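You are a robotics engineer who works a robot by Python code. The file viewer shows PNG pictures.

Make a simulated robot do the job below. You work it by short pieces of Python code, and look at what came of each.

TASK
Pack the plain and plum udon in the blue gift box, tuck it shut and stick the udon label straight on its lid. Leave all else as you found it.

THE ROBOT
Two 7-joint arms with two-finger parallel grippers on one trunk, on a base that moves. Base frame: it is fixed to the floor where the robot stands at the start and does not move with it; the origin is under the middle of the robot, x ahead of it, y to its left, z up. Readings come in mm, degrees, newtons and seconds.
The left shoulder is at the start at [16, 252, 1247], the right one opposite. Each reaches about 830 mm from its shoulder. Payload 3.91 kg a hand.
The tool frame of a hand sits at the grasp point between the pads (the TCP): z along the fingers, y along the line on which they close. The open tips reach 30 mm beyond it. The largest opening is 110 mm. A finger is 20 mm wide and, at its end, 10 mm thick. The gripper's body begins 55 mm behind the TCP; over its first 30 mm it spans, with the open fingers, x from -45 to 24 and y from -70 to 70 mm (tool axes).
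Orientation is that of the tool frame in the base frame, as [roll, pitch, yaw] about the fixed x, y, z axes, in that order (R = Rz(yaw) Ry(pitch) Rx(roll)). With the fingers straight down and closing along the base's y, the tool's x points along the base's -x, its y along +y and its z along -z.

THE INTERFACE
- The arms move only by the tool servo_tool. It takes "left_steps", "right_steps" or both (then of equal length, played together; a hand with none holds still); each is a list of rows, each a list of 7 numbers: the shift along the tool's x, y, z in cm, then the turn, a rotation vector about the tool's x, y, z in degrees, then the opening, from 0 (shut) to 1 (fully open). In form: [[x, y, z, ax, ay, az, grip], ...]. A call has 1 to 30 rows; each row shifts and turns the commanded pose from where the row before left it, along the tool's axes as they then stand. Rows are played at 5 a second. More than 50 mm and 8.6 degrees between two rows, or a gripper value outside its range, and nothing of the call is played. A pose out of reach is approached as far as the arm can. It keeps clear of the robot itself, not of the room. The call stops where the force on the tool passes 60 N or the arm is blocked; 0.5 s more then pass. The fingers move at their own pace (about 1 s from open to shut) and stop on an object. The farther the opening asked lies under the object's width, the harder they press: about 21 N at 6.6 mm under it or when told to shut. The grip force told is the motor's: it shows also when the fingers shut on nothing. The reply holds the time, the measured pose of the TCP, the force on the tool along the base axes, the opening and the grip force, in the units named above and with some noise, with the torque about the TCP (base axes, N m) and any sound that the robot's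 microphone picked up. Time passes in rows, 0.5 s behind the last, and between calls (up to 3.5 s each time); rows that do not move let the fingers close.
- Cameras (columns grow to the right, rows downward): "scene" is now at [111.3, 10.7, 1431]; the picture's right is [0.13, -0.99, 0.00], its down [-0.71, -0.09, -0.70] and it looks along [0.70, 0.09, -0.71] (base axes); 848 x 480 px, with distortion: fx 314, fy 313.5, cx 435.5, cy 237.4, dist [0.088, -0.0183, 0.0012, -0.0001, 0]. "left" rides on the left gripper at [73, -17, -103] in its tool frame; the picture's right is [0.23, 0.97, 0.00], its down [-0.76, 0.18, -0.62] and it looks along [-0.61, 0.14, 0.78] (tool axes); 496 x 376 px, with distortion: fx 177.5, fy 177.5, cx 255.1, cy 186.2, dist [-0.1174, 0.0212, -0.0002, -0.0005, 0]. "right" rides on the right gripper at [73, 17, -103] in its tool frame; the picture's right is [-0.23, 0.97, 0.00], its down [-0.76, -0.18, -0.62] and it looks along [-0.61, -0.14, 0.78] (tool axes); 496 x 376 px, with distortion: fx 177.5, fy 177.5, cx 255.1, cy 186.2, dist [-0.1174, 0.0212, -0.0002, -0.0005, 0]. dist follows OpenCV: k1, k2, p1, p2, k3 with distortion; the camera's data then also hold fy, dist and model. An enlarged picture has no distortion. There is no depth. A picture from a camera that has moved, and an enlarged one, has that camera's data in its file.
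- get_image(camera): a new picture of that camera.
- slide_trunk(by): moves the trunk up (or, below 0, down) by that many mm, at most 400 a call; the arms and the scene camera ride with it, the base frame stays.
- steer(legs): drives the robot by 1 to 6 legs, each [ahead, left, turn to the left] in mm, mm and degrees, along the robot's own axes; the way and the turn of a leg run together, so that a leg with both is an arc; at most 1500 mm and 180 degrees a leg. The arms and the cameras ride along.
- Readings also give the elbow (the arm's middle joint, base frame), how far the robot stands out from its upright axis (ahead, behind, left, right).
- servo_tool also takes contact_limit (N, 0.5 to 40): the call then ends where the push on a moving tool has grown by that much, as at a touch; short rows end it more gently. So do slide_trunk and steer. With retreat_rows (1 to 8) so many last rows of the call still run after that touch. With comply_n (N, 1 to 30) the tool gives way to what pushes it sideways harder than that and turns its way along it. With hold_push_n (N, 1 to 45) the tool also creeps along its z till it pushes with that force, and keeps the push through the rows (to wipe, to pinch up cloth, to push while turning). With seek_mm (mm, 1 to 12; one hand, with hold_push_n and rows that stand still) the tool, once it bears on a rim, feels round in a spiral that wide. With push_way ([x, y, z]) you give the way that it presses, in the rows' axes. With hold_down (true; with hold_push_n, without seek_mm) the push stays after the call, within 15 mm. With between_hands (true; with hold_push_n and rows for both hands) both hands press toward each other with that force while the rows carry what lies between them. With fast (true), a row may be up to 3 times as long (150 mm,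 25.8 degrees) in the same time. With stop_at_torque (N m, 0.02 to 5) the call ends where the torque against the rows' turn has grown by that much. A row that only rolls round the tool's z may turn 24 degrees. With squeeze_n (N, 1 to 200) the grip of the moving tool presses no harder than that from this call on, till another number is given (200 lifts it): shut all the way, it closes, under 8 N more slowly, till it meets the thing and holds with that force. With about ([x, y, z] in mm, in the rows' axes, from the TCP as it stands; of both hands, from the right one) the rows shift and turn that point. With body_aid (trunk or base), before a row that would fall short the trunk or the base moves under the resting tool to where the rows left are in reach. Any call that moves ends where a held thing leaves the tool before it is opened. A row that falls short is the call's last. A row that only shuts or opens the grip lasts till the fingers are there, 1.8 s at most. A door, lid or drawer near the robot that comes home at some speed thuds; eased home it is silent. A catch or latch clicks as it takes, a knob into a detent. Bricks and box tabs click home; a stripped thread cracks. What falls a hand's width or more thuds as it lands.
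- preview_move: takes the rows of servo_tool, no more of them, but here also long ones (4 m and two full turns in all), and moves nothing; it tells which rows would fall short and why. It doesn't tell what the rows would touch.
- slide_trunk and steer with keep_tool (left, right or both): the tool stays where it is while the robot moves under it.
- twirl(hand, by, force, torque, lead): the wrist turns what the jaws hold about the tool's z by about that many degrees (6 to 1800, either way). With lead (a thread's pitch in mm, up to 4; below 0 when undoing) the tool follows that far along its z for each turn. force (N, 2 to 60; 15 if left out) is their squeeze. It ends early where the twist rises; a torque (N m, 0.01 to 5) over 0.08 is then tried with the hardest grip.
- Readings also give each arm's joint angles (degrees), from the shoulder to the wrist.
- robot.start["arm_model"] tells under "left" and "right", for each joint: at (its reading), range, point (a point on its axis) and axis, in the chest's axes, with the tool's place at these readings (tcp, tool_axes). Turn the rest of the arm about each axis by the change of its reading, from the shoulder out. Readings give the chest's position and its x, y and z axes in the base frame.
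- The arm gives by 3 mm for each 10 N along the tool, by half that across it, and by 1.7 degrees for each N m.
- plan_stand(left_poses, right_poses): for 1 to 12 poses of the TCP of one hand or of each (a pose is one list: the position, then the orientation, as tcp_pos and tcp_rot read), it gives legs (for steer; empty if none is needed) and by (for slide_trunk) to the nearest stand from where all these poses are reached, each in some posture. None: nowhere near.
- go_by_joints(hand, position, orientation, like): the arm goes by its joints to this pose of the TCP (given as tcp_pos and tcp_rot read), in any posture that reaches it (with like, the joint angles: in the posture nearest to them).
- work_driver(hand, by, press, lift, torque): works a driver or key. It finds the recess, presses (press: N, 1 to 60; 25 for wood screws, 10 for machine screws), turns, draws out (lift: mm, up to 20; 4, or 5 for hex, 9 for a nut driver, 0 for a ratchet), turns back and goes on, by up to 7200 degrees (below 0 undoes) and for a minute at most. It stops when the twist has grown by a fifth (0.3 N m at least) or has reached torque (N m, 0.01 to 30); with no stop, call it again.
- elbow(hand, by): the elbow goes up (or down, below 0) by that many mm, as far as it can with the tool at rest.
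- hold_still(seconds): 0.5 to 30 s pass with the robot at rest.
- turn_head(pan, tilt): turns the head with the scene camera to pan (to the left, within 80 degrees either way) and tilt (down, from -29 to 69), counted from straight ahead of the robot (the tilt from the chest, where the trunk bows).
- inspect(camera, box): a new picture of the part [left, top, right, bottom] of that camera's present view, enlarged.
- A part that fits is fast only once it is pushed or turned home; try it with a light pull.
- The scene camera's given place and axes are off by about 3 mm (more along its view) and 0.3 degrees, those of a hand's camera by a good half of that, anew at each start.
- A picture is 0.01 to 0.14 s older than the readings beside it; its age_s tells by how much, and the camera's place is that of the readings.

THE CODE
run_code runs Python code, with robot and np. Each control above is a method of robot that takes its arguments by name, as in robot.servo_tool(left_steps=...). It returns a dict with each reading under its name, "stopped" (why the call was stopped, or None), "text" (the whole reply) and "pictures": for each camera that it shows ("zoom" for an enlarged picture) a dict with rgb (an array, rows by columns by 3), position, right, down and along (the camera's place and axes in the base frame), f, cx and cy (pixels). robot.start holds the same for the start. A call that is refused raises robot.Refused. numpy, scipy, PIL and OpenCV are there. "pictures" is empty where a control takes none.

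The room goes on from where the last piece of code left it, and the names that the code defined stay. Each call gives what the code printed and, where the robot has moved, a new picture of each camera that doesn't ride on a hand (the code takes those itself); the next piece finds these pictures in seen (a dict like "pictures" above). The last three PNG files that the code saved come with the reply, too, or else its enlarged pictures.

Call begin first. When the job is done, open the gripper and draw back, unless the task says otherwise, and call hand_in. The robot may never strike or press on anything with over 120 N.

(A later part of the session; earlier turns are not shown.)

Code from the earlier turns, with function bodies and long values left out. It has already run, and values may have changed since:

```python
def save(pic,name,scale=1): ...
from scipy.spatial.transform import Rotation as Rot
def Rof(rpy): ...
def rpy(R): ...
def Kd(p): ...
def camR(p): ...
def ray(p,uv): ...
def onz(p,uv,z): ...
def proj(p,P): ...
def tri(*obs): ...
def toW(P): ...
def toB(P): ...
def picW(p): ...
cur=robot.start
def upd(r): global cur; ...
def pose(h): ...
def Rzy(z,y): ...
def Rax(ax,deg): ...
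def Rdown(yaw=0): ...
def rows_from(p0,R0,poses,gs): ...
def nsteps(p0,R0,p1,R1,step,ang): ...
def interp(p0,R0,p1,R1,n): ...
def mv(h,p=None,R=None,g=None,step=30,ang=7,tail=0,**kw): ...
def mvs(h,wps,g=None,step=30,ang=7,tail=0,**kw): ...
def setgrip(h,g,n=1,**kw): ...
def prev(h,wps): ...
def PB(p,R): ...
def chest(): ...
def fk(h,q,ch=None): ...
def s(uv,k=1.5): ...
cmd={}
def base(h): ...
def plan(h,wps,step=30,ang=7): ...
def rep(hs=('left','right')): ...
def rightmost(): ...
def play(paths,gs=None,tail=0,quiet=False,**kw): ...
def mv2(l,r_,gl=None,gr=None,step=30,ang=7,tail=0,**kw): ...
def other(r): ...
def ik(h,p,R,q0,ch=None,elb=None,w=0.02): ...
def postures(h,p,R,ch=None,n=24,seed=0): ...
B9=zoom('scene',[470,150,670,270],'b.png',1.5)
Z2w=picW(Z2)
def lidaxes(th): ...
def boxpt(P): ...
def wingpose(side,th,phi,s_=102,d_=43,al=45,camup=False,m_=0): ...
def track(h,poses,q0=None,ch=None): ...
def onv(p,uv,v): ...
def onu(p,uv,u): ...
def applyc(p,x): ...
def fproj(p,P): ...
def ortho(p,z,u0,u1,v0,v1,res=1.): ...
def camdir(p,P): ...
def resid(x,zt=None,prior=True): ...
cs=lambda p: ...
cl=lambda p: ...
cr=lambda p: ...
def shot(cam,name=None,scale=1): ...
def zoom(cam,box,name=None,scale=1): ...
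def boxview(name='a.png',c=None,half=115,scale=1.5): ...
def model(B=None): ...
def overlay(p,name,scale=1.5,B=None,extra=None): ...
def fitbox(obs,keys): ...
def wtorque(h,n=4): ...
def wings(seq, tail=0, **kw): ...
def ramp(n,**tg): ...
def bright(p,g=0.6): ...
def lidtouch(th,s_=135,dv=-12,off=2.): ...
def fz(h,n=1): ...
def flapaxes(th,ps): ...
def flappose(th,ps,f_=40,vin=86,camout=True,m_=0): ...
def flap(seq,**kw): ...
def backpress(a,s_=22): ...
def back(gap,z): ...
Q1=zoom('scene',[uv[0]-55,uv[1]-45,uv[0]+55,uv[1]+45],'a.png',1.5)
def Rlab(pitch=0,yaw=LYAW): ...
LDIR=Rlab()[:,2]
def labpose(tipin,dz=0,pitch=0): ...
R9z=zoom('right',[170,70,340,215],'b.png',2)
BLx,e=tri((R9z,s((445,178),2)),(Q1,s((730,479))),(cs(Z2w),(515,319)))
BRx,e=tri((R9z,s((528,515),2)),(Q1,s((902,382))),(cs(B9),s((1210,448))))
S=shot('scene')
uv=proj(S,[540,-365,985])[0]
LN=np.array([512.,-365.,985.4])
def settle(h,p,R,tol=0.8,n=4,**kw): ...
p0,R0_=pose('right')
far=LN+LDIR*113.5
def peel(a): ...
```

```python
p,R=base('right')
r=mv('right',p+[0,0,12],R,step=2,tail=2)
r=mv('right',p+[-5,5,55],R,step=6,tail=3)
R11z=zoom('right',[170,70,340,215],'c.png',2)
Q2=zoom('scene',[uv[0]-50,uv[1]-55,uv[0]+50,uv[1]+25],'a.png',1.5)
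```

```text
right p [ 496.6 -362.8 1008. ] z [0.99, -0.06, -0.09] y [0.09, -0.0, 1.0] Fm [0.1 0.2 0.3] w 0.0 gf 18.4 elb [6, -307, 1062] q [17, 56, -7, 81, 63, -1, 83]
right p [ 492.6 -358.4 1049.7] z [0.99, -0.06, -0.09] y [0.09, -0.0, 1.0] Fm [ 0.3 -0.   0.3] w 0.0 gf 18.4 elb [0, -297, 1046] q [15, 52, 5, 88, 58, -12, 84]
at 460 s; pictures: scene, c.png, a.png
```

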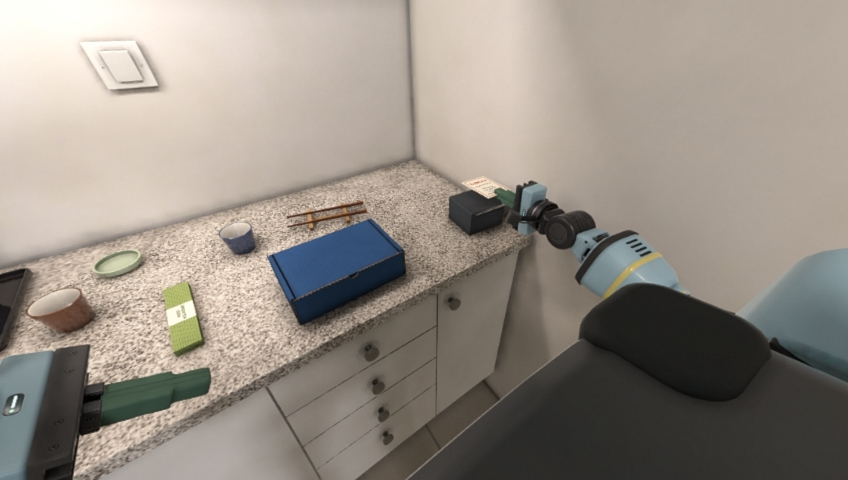

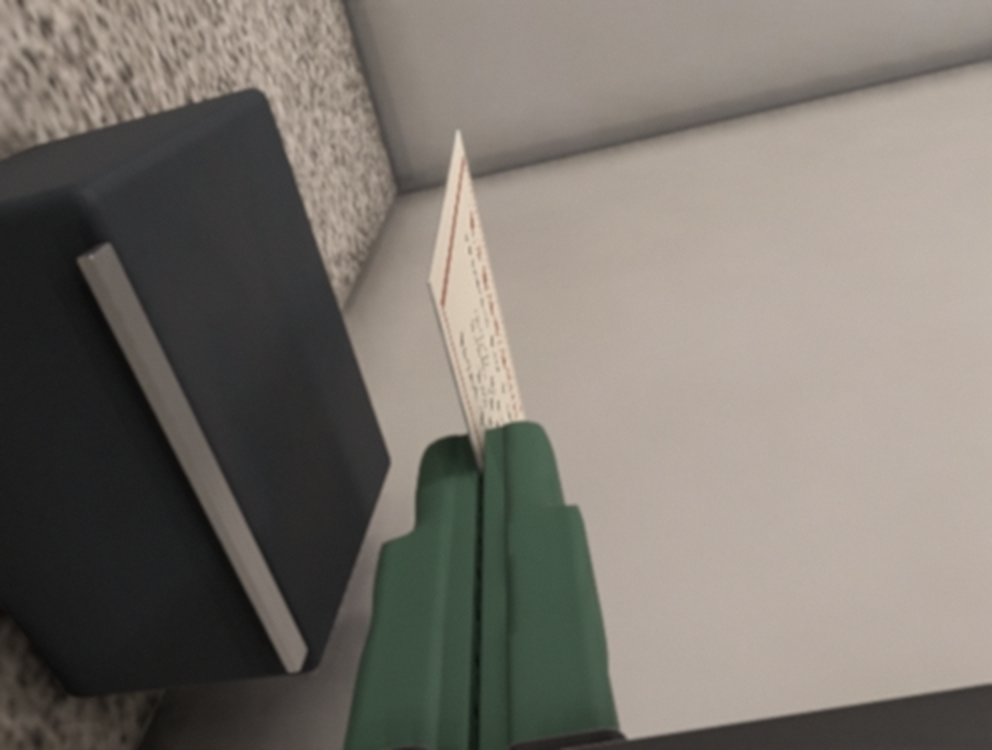

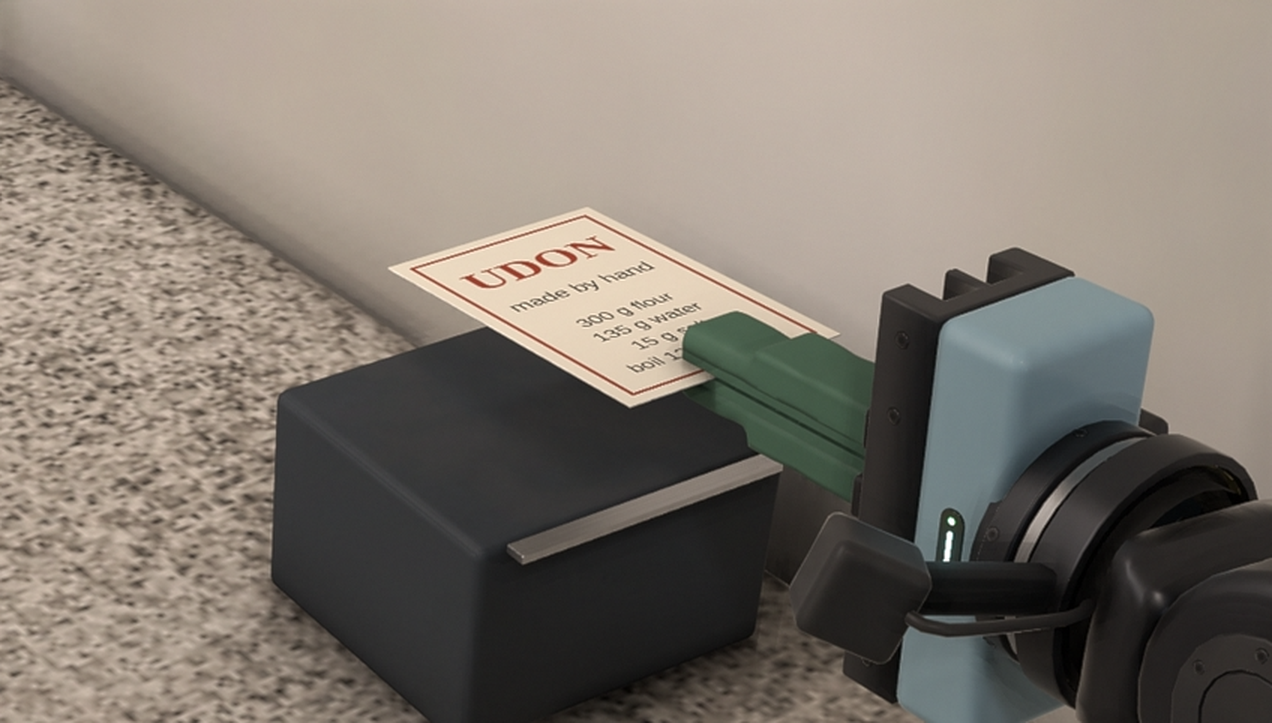

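```python
prev('left',[([330,380,1130],Rdown(90)),([350,400,1120],Rdown(0))])
mv('left',[330,380,1130],Rdown(90),step=20,ang=6,g=0.4)
mv('left',[350,400,1120],Rdown(0),step=20,ang=7)
for q in([485,-280,1060],[480,-200,1060],[480,-120,1060]):
    r=mv('right',q,Rlab(8,yaw=0),step=15,ang=3);print(rightmost())
    if r['stopped']:break
R11z=zoom('right',[170,70,340,215],'c.png',2)
c,A=chest()
for rb in([30,110],[60,80],[20,60]):
    print(rb);ch=(np.array([rb[0]-4,rb[1],c[2]]),A)
    track('right',[([535,42,1007],Rlab(10,1.5)),([470,42,1020],Rlab(10,1.5))],ch=ch)
    track('left',[([660,42,1016],Rdown(1.5)),([650,42,1016],Rax([0,1,0],-12)@Rdown(1.5))],ch=ch)
```

```text
every row is in reach
left p [ 329.9  380.2 1130.2] z [-0.0, -0.0, -1.0] y [-1.0, -0.0, 0.0] F [-0.9  0.2 -1. ] w 44.0 gf 0.0 elb [214, 665, 1336] q [120, 41, -100, 116, -76, 86, -17]
left p [ 349.1  399.2 1118.9] z [0.0, -0.0, -1.0] y [-0.0, 1.0, -0.0] F [ 0.2 -0.7 -0.1] w 44.0 gf 0.0 elb [212, 679, 1301] q [114, 44, -95, 113, -80, 90, -111]
right p [ 485.5 -280.7 1059.2] z [0.99, 0.0, -0.13] y [0.13, -0.0, 0.99] F [0.3 0.4 0. ] w 0.0 gf 18.6 elb [0, -257, 1003] q [15, 41, 11, 101, 44, -27, 88]
-345.28644957046123
right p [ 478.3 -199.7 1058.4] z [0.99, 0.0, -0.13] y [0.13, -0.0, 0.99] F [-0.4  0.9 -0.4] w 0.0 gf 19.0 elb [9, -194, 959] q [16, 28, 10, 112, 28, -36, 92]
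-266.28644957046123
right p [ 480.2 -120.6 1059.7] z [0.99, 0.0, -0.13] y [0.13, -0.0, 0.99] F [ 0.6 -0.1 -0.8] w 0.0 gf 18.5 elb [23, -130, 934] q [18, 16, 5, 117, 14, -42, 94]
-190.28644957046123
[30, 110]
   [ 535   42 1007] [11, -15, -22, 112, -37, -39, 109] 0.0 0.0 elb [ 72. -45. 928.]
   [ 470   42 1020] [0, -14, -27, 124, -41, -41, 108] 0.0 0.0 elb [ 13. -46. 928.]
   [ 660   42 1016] [97, -21, -90, 13, -93, 82, -144] 36.3 4.3 elb [ 345.  214. 1226.]
   [ 650   42 1016] [96, -21, -90, 17, -101, 76, -139] 6.1 0.7 elb [ 345.  214. 1223.]
[60, 80]
   [ 535   42 1007] [7, -16, -28, 114, -46, -40, 115] 0.0 0.0 elb [ 79. -66. 930.]
   [ 470   42 1020] [-4, -15, -34, 124, -51, -42, 114] 0.0 0.0 elb [ 19. -70. 934.]
   [ 660   42 1016] [96, -21, -86, 11, -97, 86, -146] 7.3 0.9 elb [ 375.  184. 1226.]
   [ 650   42 1016] [95, -5, -89, 48, -105, 81, -124] 0.0 0.0 elb [ 403.  270. 1217.]
[20, 60]
   [ 535   42 1007] [15, -17, -28, 104, -48, -41, 121] 0.0 0.0 elb [ 85. -84. 935.]
   [ 470   42 1020] [5, -15, -34, 116, -51, -45, 119] 0.0 0.0 elb [ 29. -88. 930.]
   [ 660   42 1016] [96, -18, -85, 11, -98, 84, -150] 27.2 3.3 elb [ 342.  179. 1226.]
   [ 650   42 1016] [96, -12, -88, 27, -103, 78, -138] 0.0 0.0 elb [ 355.  213. 1220.]
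at 471 s; pictures: scene, c.png
```

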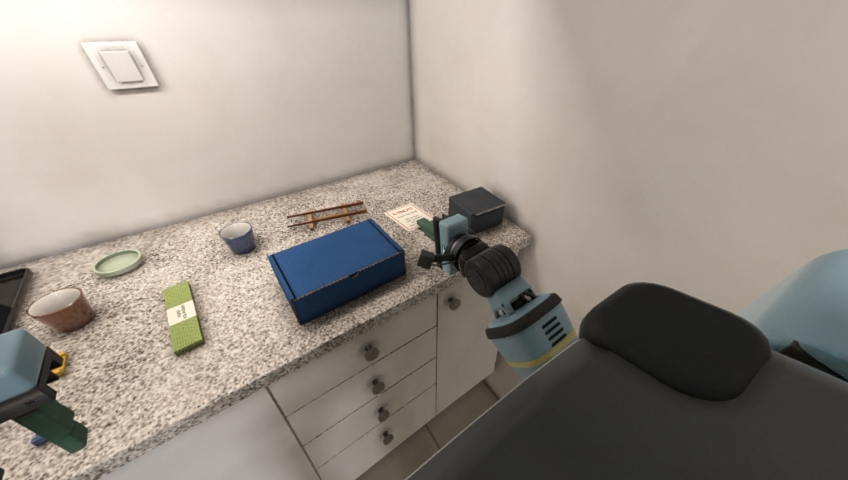

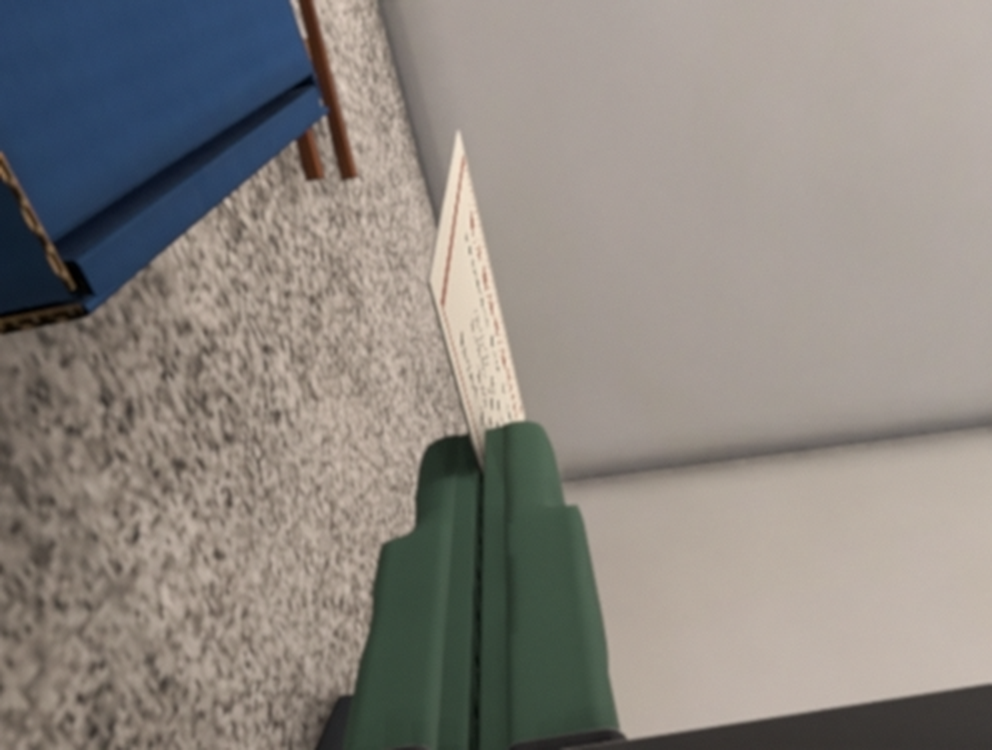

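```python
r=other(robot.steer(legs=[[70,-60,0],[75,-55,0]],keep_tool='right'));rep();print(rightmost(),toW([*cur['robot x, y, heading'][:2],0]))
upd(robot.turn_head(pan=-8,tilt=46))
prev('right',[([530,-40,1050],Rlab(10,1.5)),([535,42,1040],None),([535,42,1007],None),([500,42,1013],None)])
prev('left',[([600,200,1100],Rdown(1.5)),([660,42,1060],None),([660,42,1016],None)])
```

```text
left p [ 483.4  294.2 1119.3] z [0.0, 0.0, -1.0] y [-0.01, 1.0, 0.0] F [-1.3 -1.   0.6] w 44.0 gf 0.0 elb [341, 570, 1305] q [115, 43, -96, 113, -79, 89, -110]
right p [ 481.7 -120.  1057.8] z [0.99, 0.0, -0.13] y [0.13, -0.0, 0.99] F [-0.2 -0.5  0.4] w 0.0 gf 18.8 elb [34, -142, 918] q [-4, 0, -4, 143, -6, -46, 94]
extra {'cut short': 'leg 2'}
-192.94979897413663 [ 73.7 115.1   0. ]
every row is in reach
left hand would fall short: row 2, 3 (row 2: the arm is stretched; short by 21.0 mm and 0.0 degrees; the last pose is in reach with the trunk moved by -50.0 mm; with body_aid the robot looks for a place from which the rows are in reach)
at 477 s; pictures: scene
```

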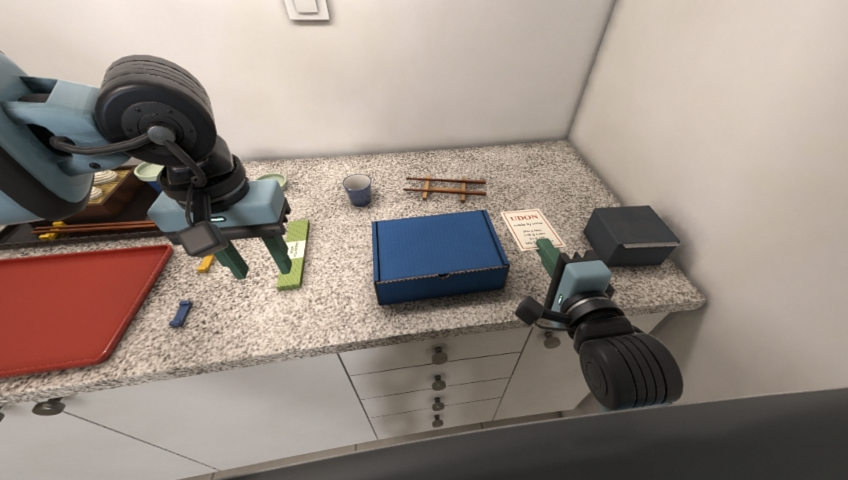

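```python
mv('right',[530,-70,1055],Rlab(9,1.5),step=12,ang=3)
mv('right',[535,0,1050],Rlab(10,1.5),step=12,ang=3)
r=other(robot.steer(legs=[[8,-30,0]],keep_tool='both'));rep();print(rightmost(),toW([*cur['robot x, y, heading'][:2],0]))
prev('right',[([535,42,1040],None),([535,42,1007],None),([500,42,1013],None)])
prev('left',[([600,200,1100],Rdown(1.5)),([660,42,1060],Rax([0,1,0],-8)@Rdown(1.5)),([660,42,1016],None)])
mv('right',[535,40,1035],Rlab(10,1.5),step=10,ang=3,tail=2)
upd(robot.turn_head(pan=-5,tilt=48))
upd(robot.hold_still(seconds=1));rep('right')
B20=boxview('a.png',half=62,c=[600,42,985]);pR,RR=pose('right')
R12=shot('right','b.png',2)
```

```text
right p [ 528.6  -70.9 1057.2] z [0.99, 0.03, -0.15] y [0.15, 0.01, 0.99] F [ 0.6  0.8 -0.2] w 0.0 gf 18.6 elb [86, -116, 913] q [6, -3, -12, 134, -14, -49, 96]
right p [ 535.6   -0.1 1052. ] z [0.98, 0.03, -0.18] y [0.18, 0.0, 0.98] F [-0.2 -0.3  0.3] w 0.0 gf 18.3 elb [115, -110, 915] q [11, -2, -26, 128, -31, -54, 112]
left p [ 483.2  294.3 1119.4] z [0.0, 0.0, -1.0] y [-0.01, 1.0, 0.0] F [ 0.2 -0.3  0. ] w 44.0 gf 0.1 elb [341, 570, 1305] q [115, 43, -96, 113, -79, 89, -110]
right p [ 535.6   -0.3 1052. ] z [0.98, 0.03, -0.18] y [0.18, 0.0, 0.98] F [-1.2 -0.3 -0.2] w 0.0 gf 18.3 elb [115, -110, 915] q [11, -2, -26, 128, -31, -54, 112]
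extra {'cut short': 'leg 1'}
-196.9821081421105 [ 73.8 115.    0. ]
every row is in reach
every row is in reach
right p [ 535.9   39.8 1034.6] z [0.98, 0.03, -0.18] y [0.18, 0.0, 0.98] Fm [ 0.4  0.3 -0. ] w 0.0 gf 17.9 elb [124, -110, 914] q [13, -2, -34, 123, -40, -54, 122]
right p [ 535.8   40.  1034.5] z [0.98, 0.03, -0.18] y [0.18, 0.0, 0.98] Fm [0.  0.1 0.1] w 0.0 gf 18.6 elb [124, -110, 914] q [13, -2, -34, 123, -40, -54, 122]
at 485 s; pictures: scene, a.png, b.png
```

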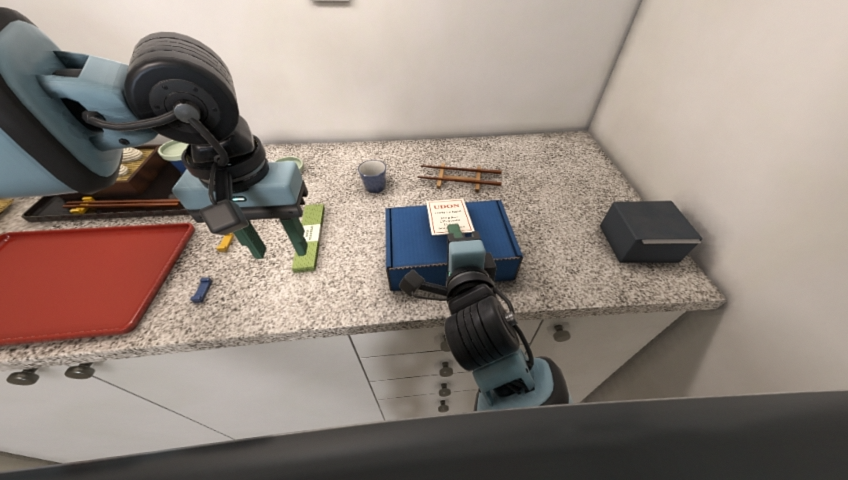

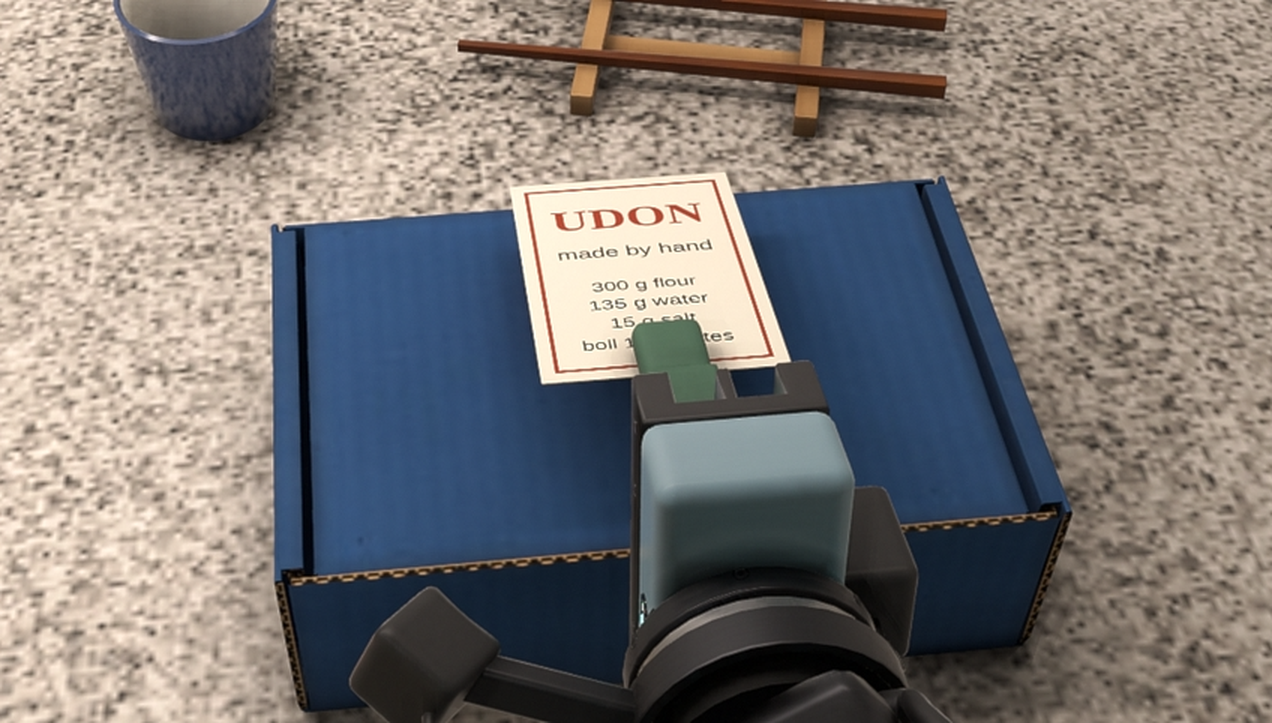

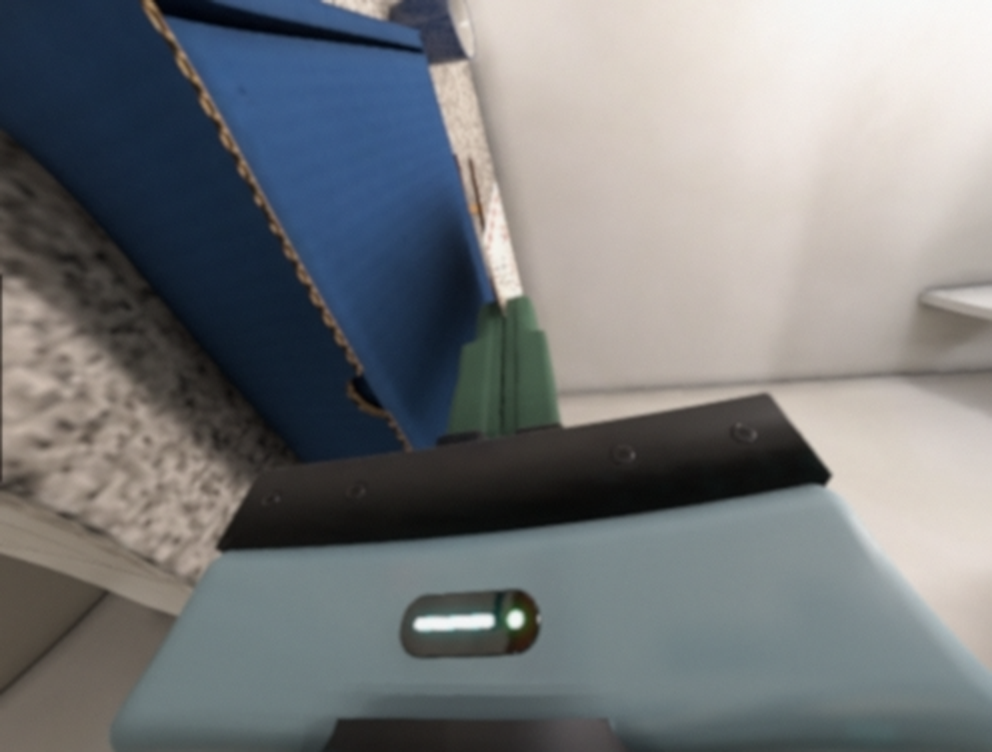

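```python
def onplane(p,uv,P0,n):
    o,d=ray(p,uv);return o+d*((P0-o)@n)/(d@n)
def subcorner(p,uv,sc=1.5): return s((uv[0],uv[1]),sc)
LC={k:onplane(B20,s(uv),pR,RR[:,1]) for k,uv in dict(TL=(510.5,187),TR=(724.5,172.5),BL=(541,384)).items()}
for k,v in LC.items(): print(k,v,(v-pR)@RR)
d=LC['TL']-LC['BL'];print('long yaw',np.degrees(np.arctan2(d[1],d[0])),np.linalg.norm(d))
d=LC['TL']-LC['TR'];print('short yaw',np.degrees(np.arctan2(-d[0],d[1])),np.linalg.norm(d))
BC={k:onz(B20,s(uv),z) for k,(uv,z) in dict(lBL=((304,228),985.3),lBR=((916,183),985.3),lFL=((315,572),982),lFR=((1028,511),982),oBL=((272,226),984.5),oBR=((944,177),984.5),oFL=((274,571),984.5),oFR=((1069,509),984.5)).items()}
for k,v in BC.items(): print(k,v)
for a,b in(('lBL','lBR'),('oBL','oBR'),('oFL','oFR')):
    d=BC[a]-BC[b];print(a,b,np.degrees(np.arctan2(-d[0],d[1])))
for a,b in(('lBL','lFL'),('lBR','lFR'),('oBL','oFL'),('oBR','oFR')):
    d=BC[a]-BC[b];print(a,b,np.degrees(np.arctan2(d[1],d[0])))
print('lid centre',np.mean([BC[k] for k in('lBL','lBR','lFL','lFR')],0),np.mean([BC[k] for k in('oBL','oBR','oFL','oFR')],0))
print('tool yaw',np.degrees(np.arctan2(RR[1,2],RR[0,2])),'roll',np.degrees(RR[2,0]))
```

```text
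TL [ 662.4   80.5 1011.8] [ 37.   -0.  129.7]
TR [ 663.7    5.1 1011.9] [-38.4  -0.  129. ]
BL [ 550.4   78.7 1031.7] [38.3 -0.  16. ]
long yaw 0.9156527980903141 113.7689828374013
short yaw 0.9889155421140204 75.40955042117021
lBL [676.4 154.8 985.3]
lBR [682.3 -71.3 985.3]
lFL [523.6 150.7 982. ]
lFR [528.6 -74.1 982. ]
oBL [679.3 166.4 984.5]
oBR [685.7 -82.8 984.5]
oFL [523.1 163.  984.5]
oFR [526.4 -86.2 984.5]
lBL lBR 1.4995020339798888
oBL oBR 1.4632925317461534
oFL oFR 0.7573568181033985
lBL lFL 1.5165893172939404
lBR lFR 1.0338876705379494
oBL oFL 1.265530972264371
oBR oFR 1.2276725860365154
lid centre [602.7  40.1 983.6] [603.6  40.1 984.5]
tool yaw 1.5499999999999987 roll 0.0
at 485 s; pictures: none, as the robot has not moved
```

```python
FE=np.array([660.,41.4,984.8]);FEt=np.array([-0.7,0,129.4])
def place(h,pitch=10,yaw=1.9):
    R=Rlab(pitch,yaw);return FE+[0,0,h]-R@FEt,R
RL=Rax([0,0,1],1.3)@Rax([0,1,0],-9)@Rdown(0)
mv('left',[560,200,1120],Rdown(1.3),step=20,g=0.4)
mv('left',[655,41,1075],RL,step=15,tail=1)
cmd.pop('right',None)
mv('right',*place(8),step=5)
settle('right',*place(3.5),tol=0.7)
upd(robot.hold_still(seconds=1));rep()
B21=boxview('a.png',half=62,c=[600,42,985]);pR,RR=pose('right')
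R13=zoom('right',[190,60,310,180],'b.png',2)
L30=shot('left','c.png',2)
```

```text
left p [ 559.3  199.5 1122.3] z [-0.0, -0.0, -1.0] y [-0.01, 1.0, -0.0] F [-0.9 -0.3 -0.1] w 44.0 gf 0.1 elb [400, 466, 1307] q [112, 23, -95, 88, -80, 90, -114]
left p [ 653.2   42.3 1076.3] z [0.15, 0.01, -0.99] y [-0.03, 1.0, 0.0] F [-0.2  0.1  0.6] w 44.0 gf 0.0 elb [409, 260, 1271] q [106, -13, -98, 38, -87, 83, -127]
right p [ 532.1   36.7 1013.9] z [0.98, 0.03, -0.17] y [0.17, 0.0, 0.98] F [-0.4 -0.5  0.1] w 0.0 gf 18.0 elb [113, -123, 915] q [11, 0, -34, 121, -42, -51, 125]
right p [ 532.4   35.4 1013.4] z [0.98, 0.02, -0.18] y [0.18, 0.0, 0.98] Fm [-0.2 -0.2 -0.3] w 0.0 gf 18.4 elb [110, -123, 912] q [10, 0, -33, 121, -42, -51, 125]
left p [ 653.2   42.6 1075.5] z [0.15, 0.01, -0.99] y [-0.03, 1.0, 0.0] Fm [-0.  -0.3 -0.3] w 44.0 gf 0.1 elb [404, 261, 1269] q [106, -13, -98, 37, -87, 83, -128]
right p [ 532.5   35.5 1013.5] z [0.98, 0.02, -0.18] y [0.18, 0.0, 0.98] Fm [-0.   0.1 -0.2] w 0.0 gf 18.4 elb [110, -123, 912] q [10, 0, -33, 121, -42, -51, 125]
at 495 s; pictures: scene, a.png, b.png, c.png
```

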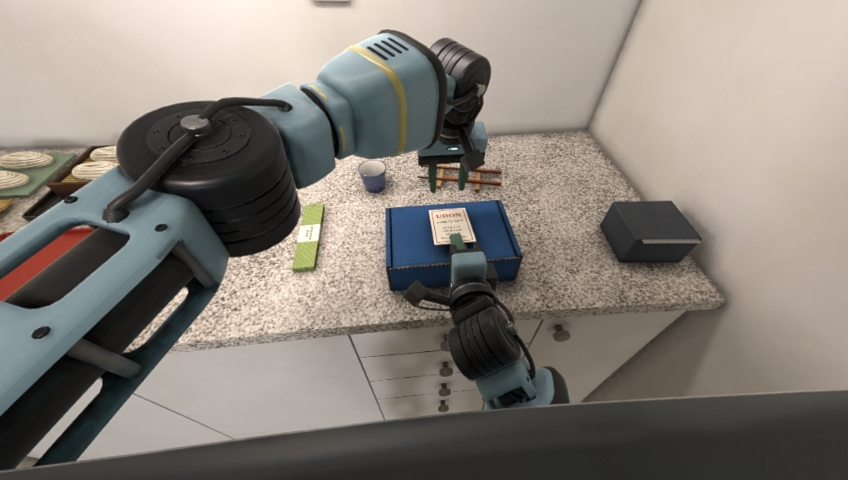

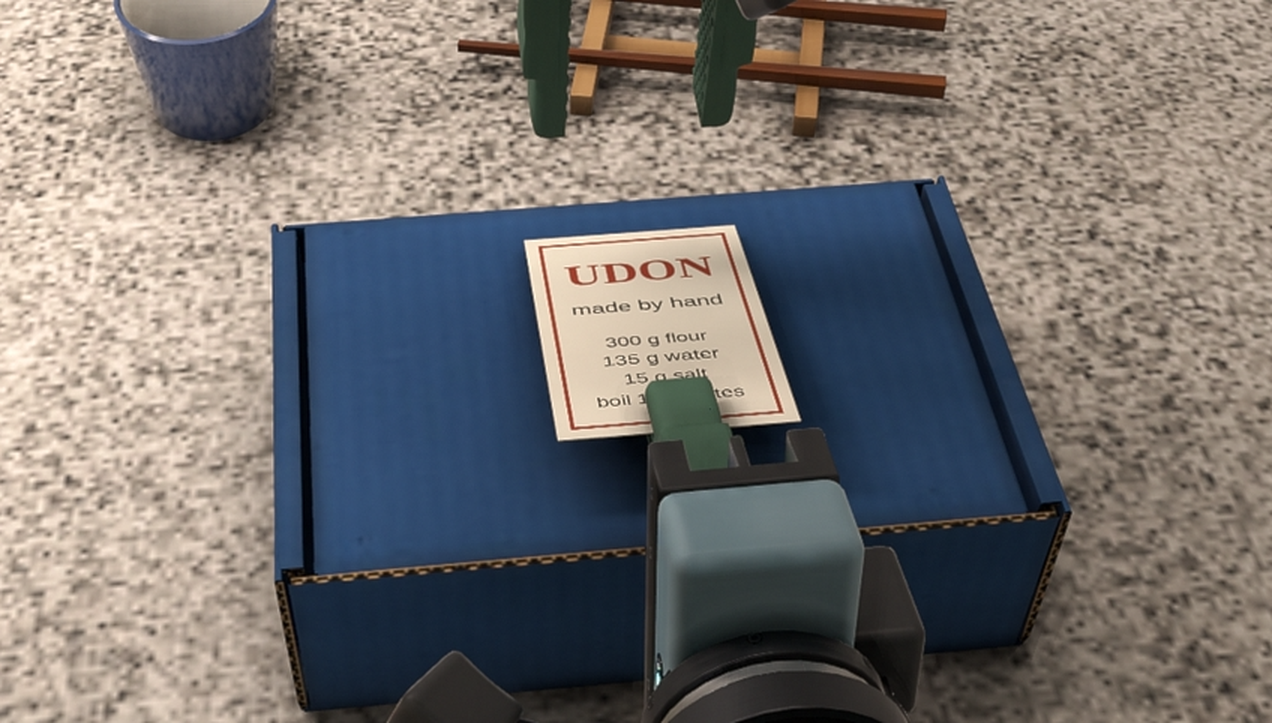

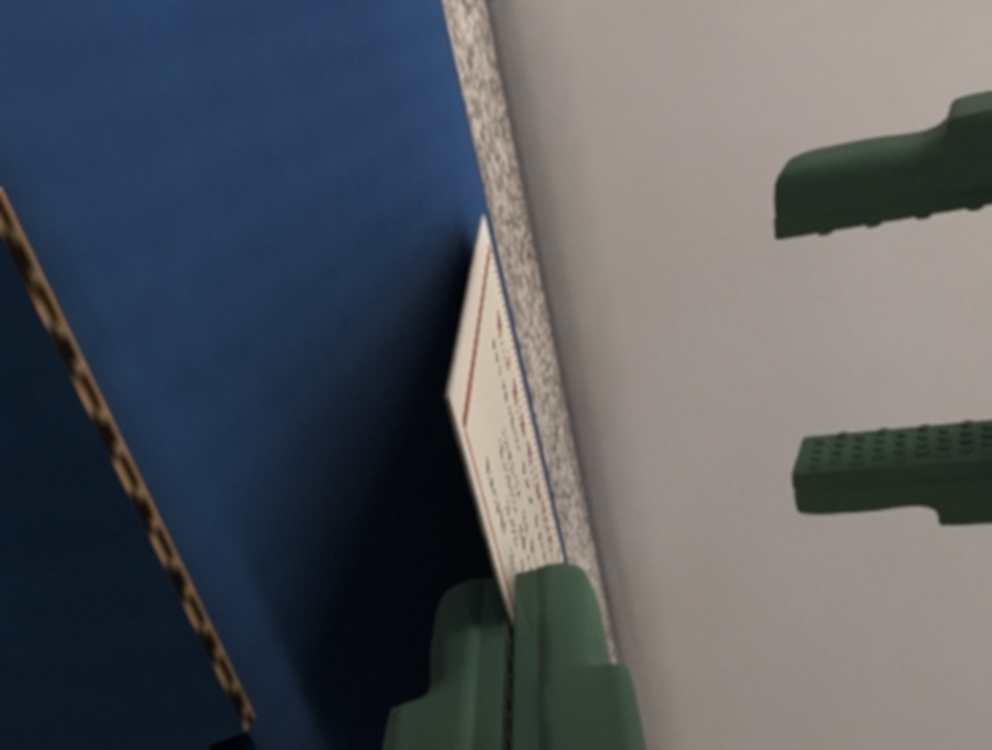

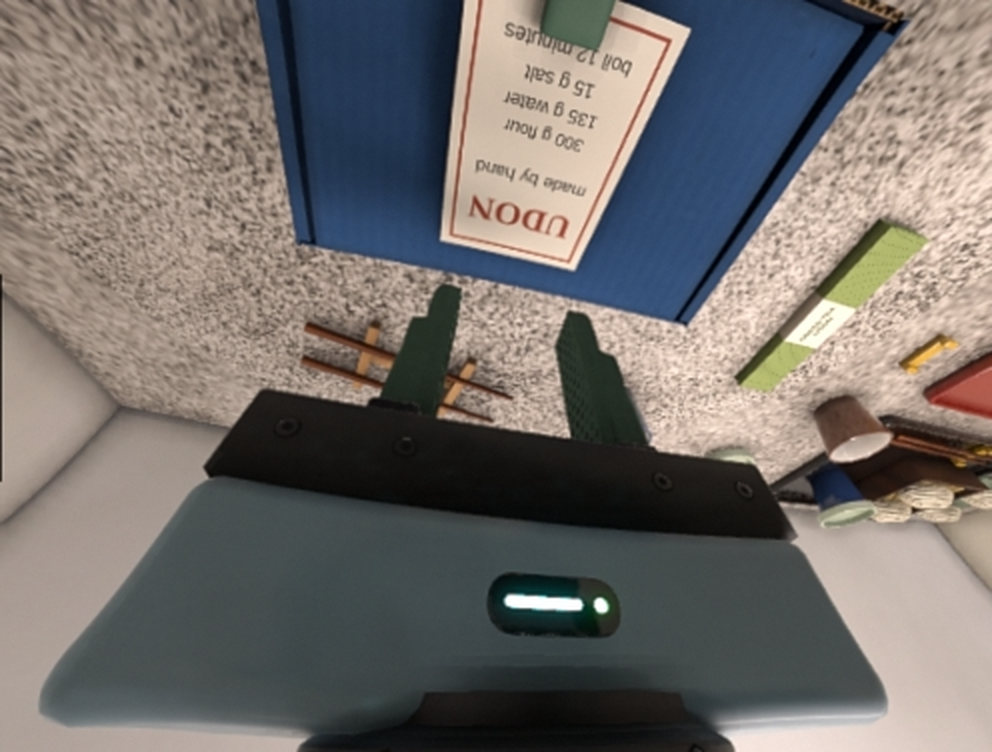

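```python
print(place(3.5)[0])
mv('right',*place(12),step=4,tail=2)
r=other(robot.elbow(hand='right',by=45));rep('right');print(rightmost())
r=mv('right',*place(6),step=3,tail=3);print(r['text'][-250:])
p,R=pose('right');print(p+R@FEt,np.degrees(np.arctan2(R[1,2],R[0,2])),np.degrees(R[2,0]))
```

```text
[ 532.6   37.9 1010.8]
right p [ 532.9   37.5 1016.7] z [0.99, 0.03, -0.17] y [0.16, 0.01, 0.99] Fm [ 0.2 -0.2  0. ] w 0.0 gf 18.3 elb [115, -120, 914] q [11, 0, -34, 121, -42, -51, 125]
right p [ 532.9   38.7 1017.1] z [0.99, 0.03, -0.17] y [0.16, 0.01, 0.99] F [-0.5 -1.1 -0.4] w 0.0 gf 18.5 elb [215, -231, 951] q [32, 20, -56, 121, -40, -71, 152]
-300.9821081421105
right p [ 533.    38.  1013.8] z [0.98, 0.04, -0.18] y [0.18, 0.01, 0.98] Fm [ 0.3 -0.2  0.3] w 0.0 gf 18.1 elb [214, -232, 952] q [31, 20, -56, 121, -39, -71, 152]
500.0, 15.0]
robot x, y, heading: [32.7, 132.7, 19.0]
stands out: [616.0, 280.0, 318.0, 417.0]
chest position: [27.8, 129.4, 1249.8]
chest axes: [[0.9303, 0.3162, -0.186], [-0.3218, 0.9468, 0.0], [0.1761, 0.0599, 0.9825]]
head pan, tilt: [-5.0, 47.9]
[660.3  41.9 991.1] 2.050000000000003 0.0
at 498 s; pictures: scene
```

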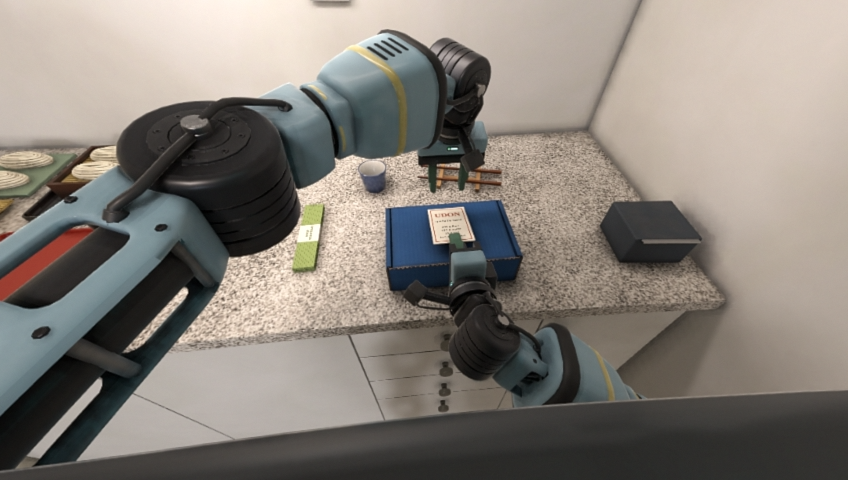

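```python
def farcorner(name=None):
    z=zoom('right',[225,75,285,135],name,2)
    g=z['rgb'].astype(float);m=(g[...,0]>150)&(g[...,0]>g[...,2]+10)
    return z
def status():
    p,R=pose('right');print('far',p+R@FEt,'yaw %.2f pitch %.2f roll %.2f'%(np.degrees(np.arctan2(R[1,2],R[0,2])),-np.degrees(np.arcsin(R[2,2])),np.degrees(R[2,0])),'F',toW(cur.get('right_mean force',cur['right_ft_force'])),'T',toW(cur['right_ft_torque']).round(2).tolist())
Z=[farcorner()]
for h in(3.5,1.5,0):
    r=mv('right',*place(h),step=1,tail=3,quiet=True);status();Z.append(farcorner())
    if toW(r['right_mean force'])[2]>1.5:break
im=np.concatenate([z['rgb'][:,120:400] for z in Z],1);save(im,'a.png',1.3)
B21=boxview('b.png',half=62,c=[600,42,985])
```

```text
far [660.2  41.4 988.8] yaw 2.05 pitch 10.10 roll 0.00 F [-0.6  0.2 -0. ] T [-0.01, 0.01, 0.0]
far [660.4  42.9 985.8] yaw 2.05 pitch 10.10 roll 0.00 F [ 0.2 -0.1 -0.1] T [-0.03, 0.01, 0.01]
far [658.9  41.4 984.8] yaw 2.05 pitch 10.00 roll 0.00 F [-0.1 -0.1  0.3] T [0.06, -0.06, 0.05]
at 502 s; pictures: scene, a.png, b.png
```

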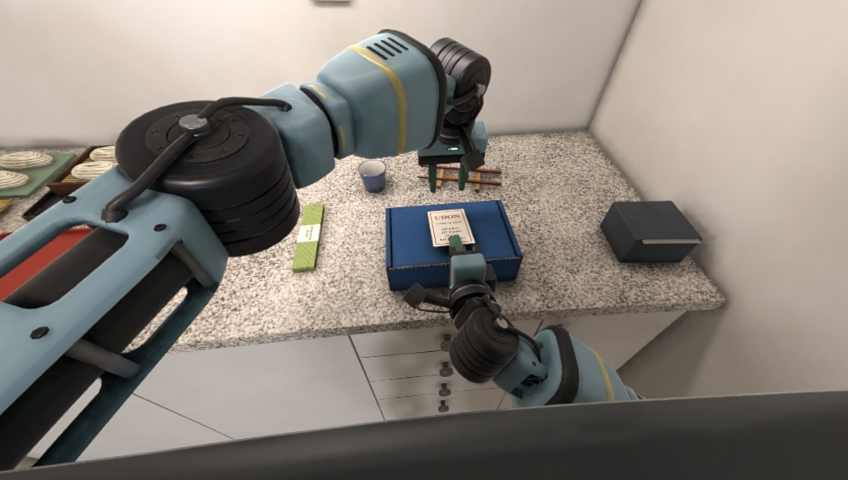

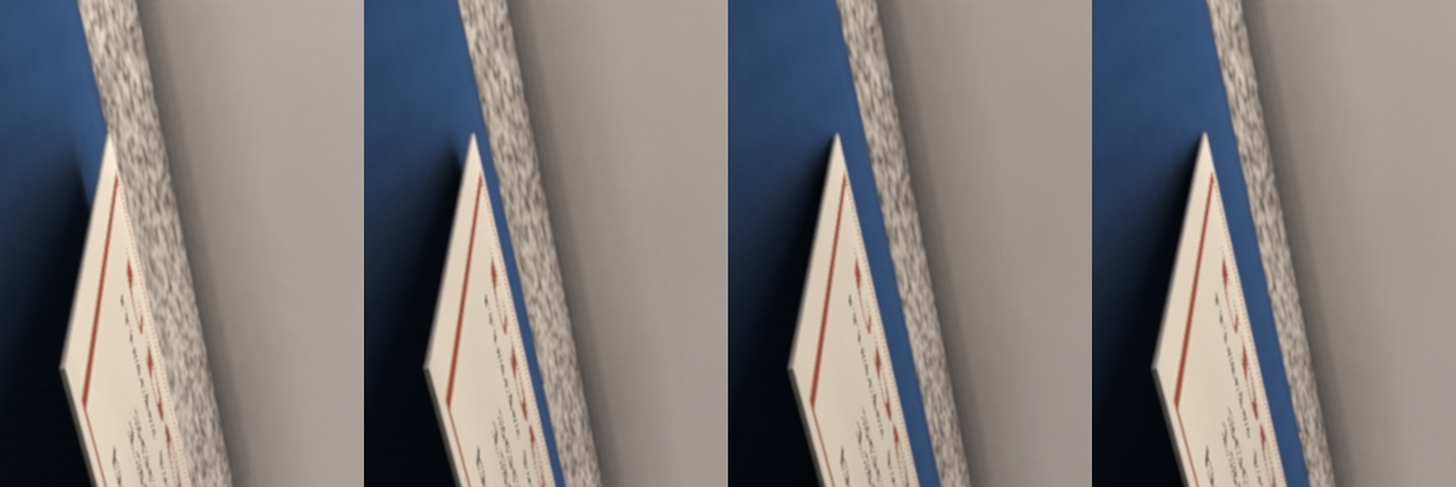

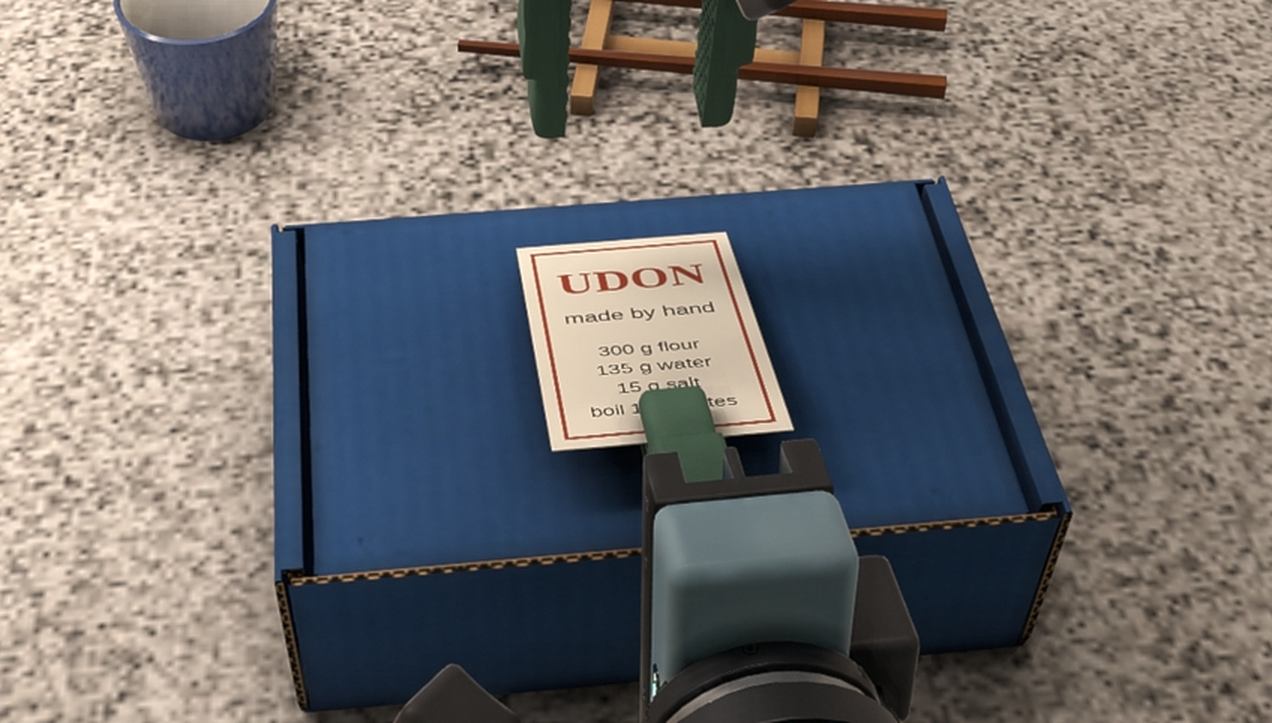

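```python
cmd.pop('left',None)
mv('left',[655,41.4,1032],RL,step=10,tail=1)
mv('left',[655,41.4,1024],RL,step=2,tail=2)
L31=shot('left','c.png',2)
R14=zoom('right',[190,60,310,180],'b.png',2)
B22=boxview('a.png',half=62,c=[600,42,985]);status()
```

```text
left p [ 656.5   40.4 1034.3] z [0.15, -0.0, -0.99] y [-0.02, 1.0, -0.01] F [ 0.1 -0.4 -0.5] w 44.0 gf 0.1 elb [407, 253, 1245] q [101, -14, -100, 35, -88, 79, -129]
left p [ 656.6   39.3 1024.2] z [0.15, -0.0, -0.99] y [-0.02, 1.0, -0.01] Fm [-0.1  0.2 -0.3] w 44.0 gf 0.1 elb [399, 253, 1241] q [100, -15, -100, 35, -89, 78, -129]
far [658.9  41.4 984.8] yaw 2.05 pitch 10.00 roll 0.00 F [0.1 0.2 0.1] T [-0.0, -0.04, -0.02]
at 505 s; pictures: scene, c.png, b.png, a.png
```

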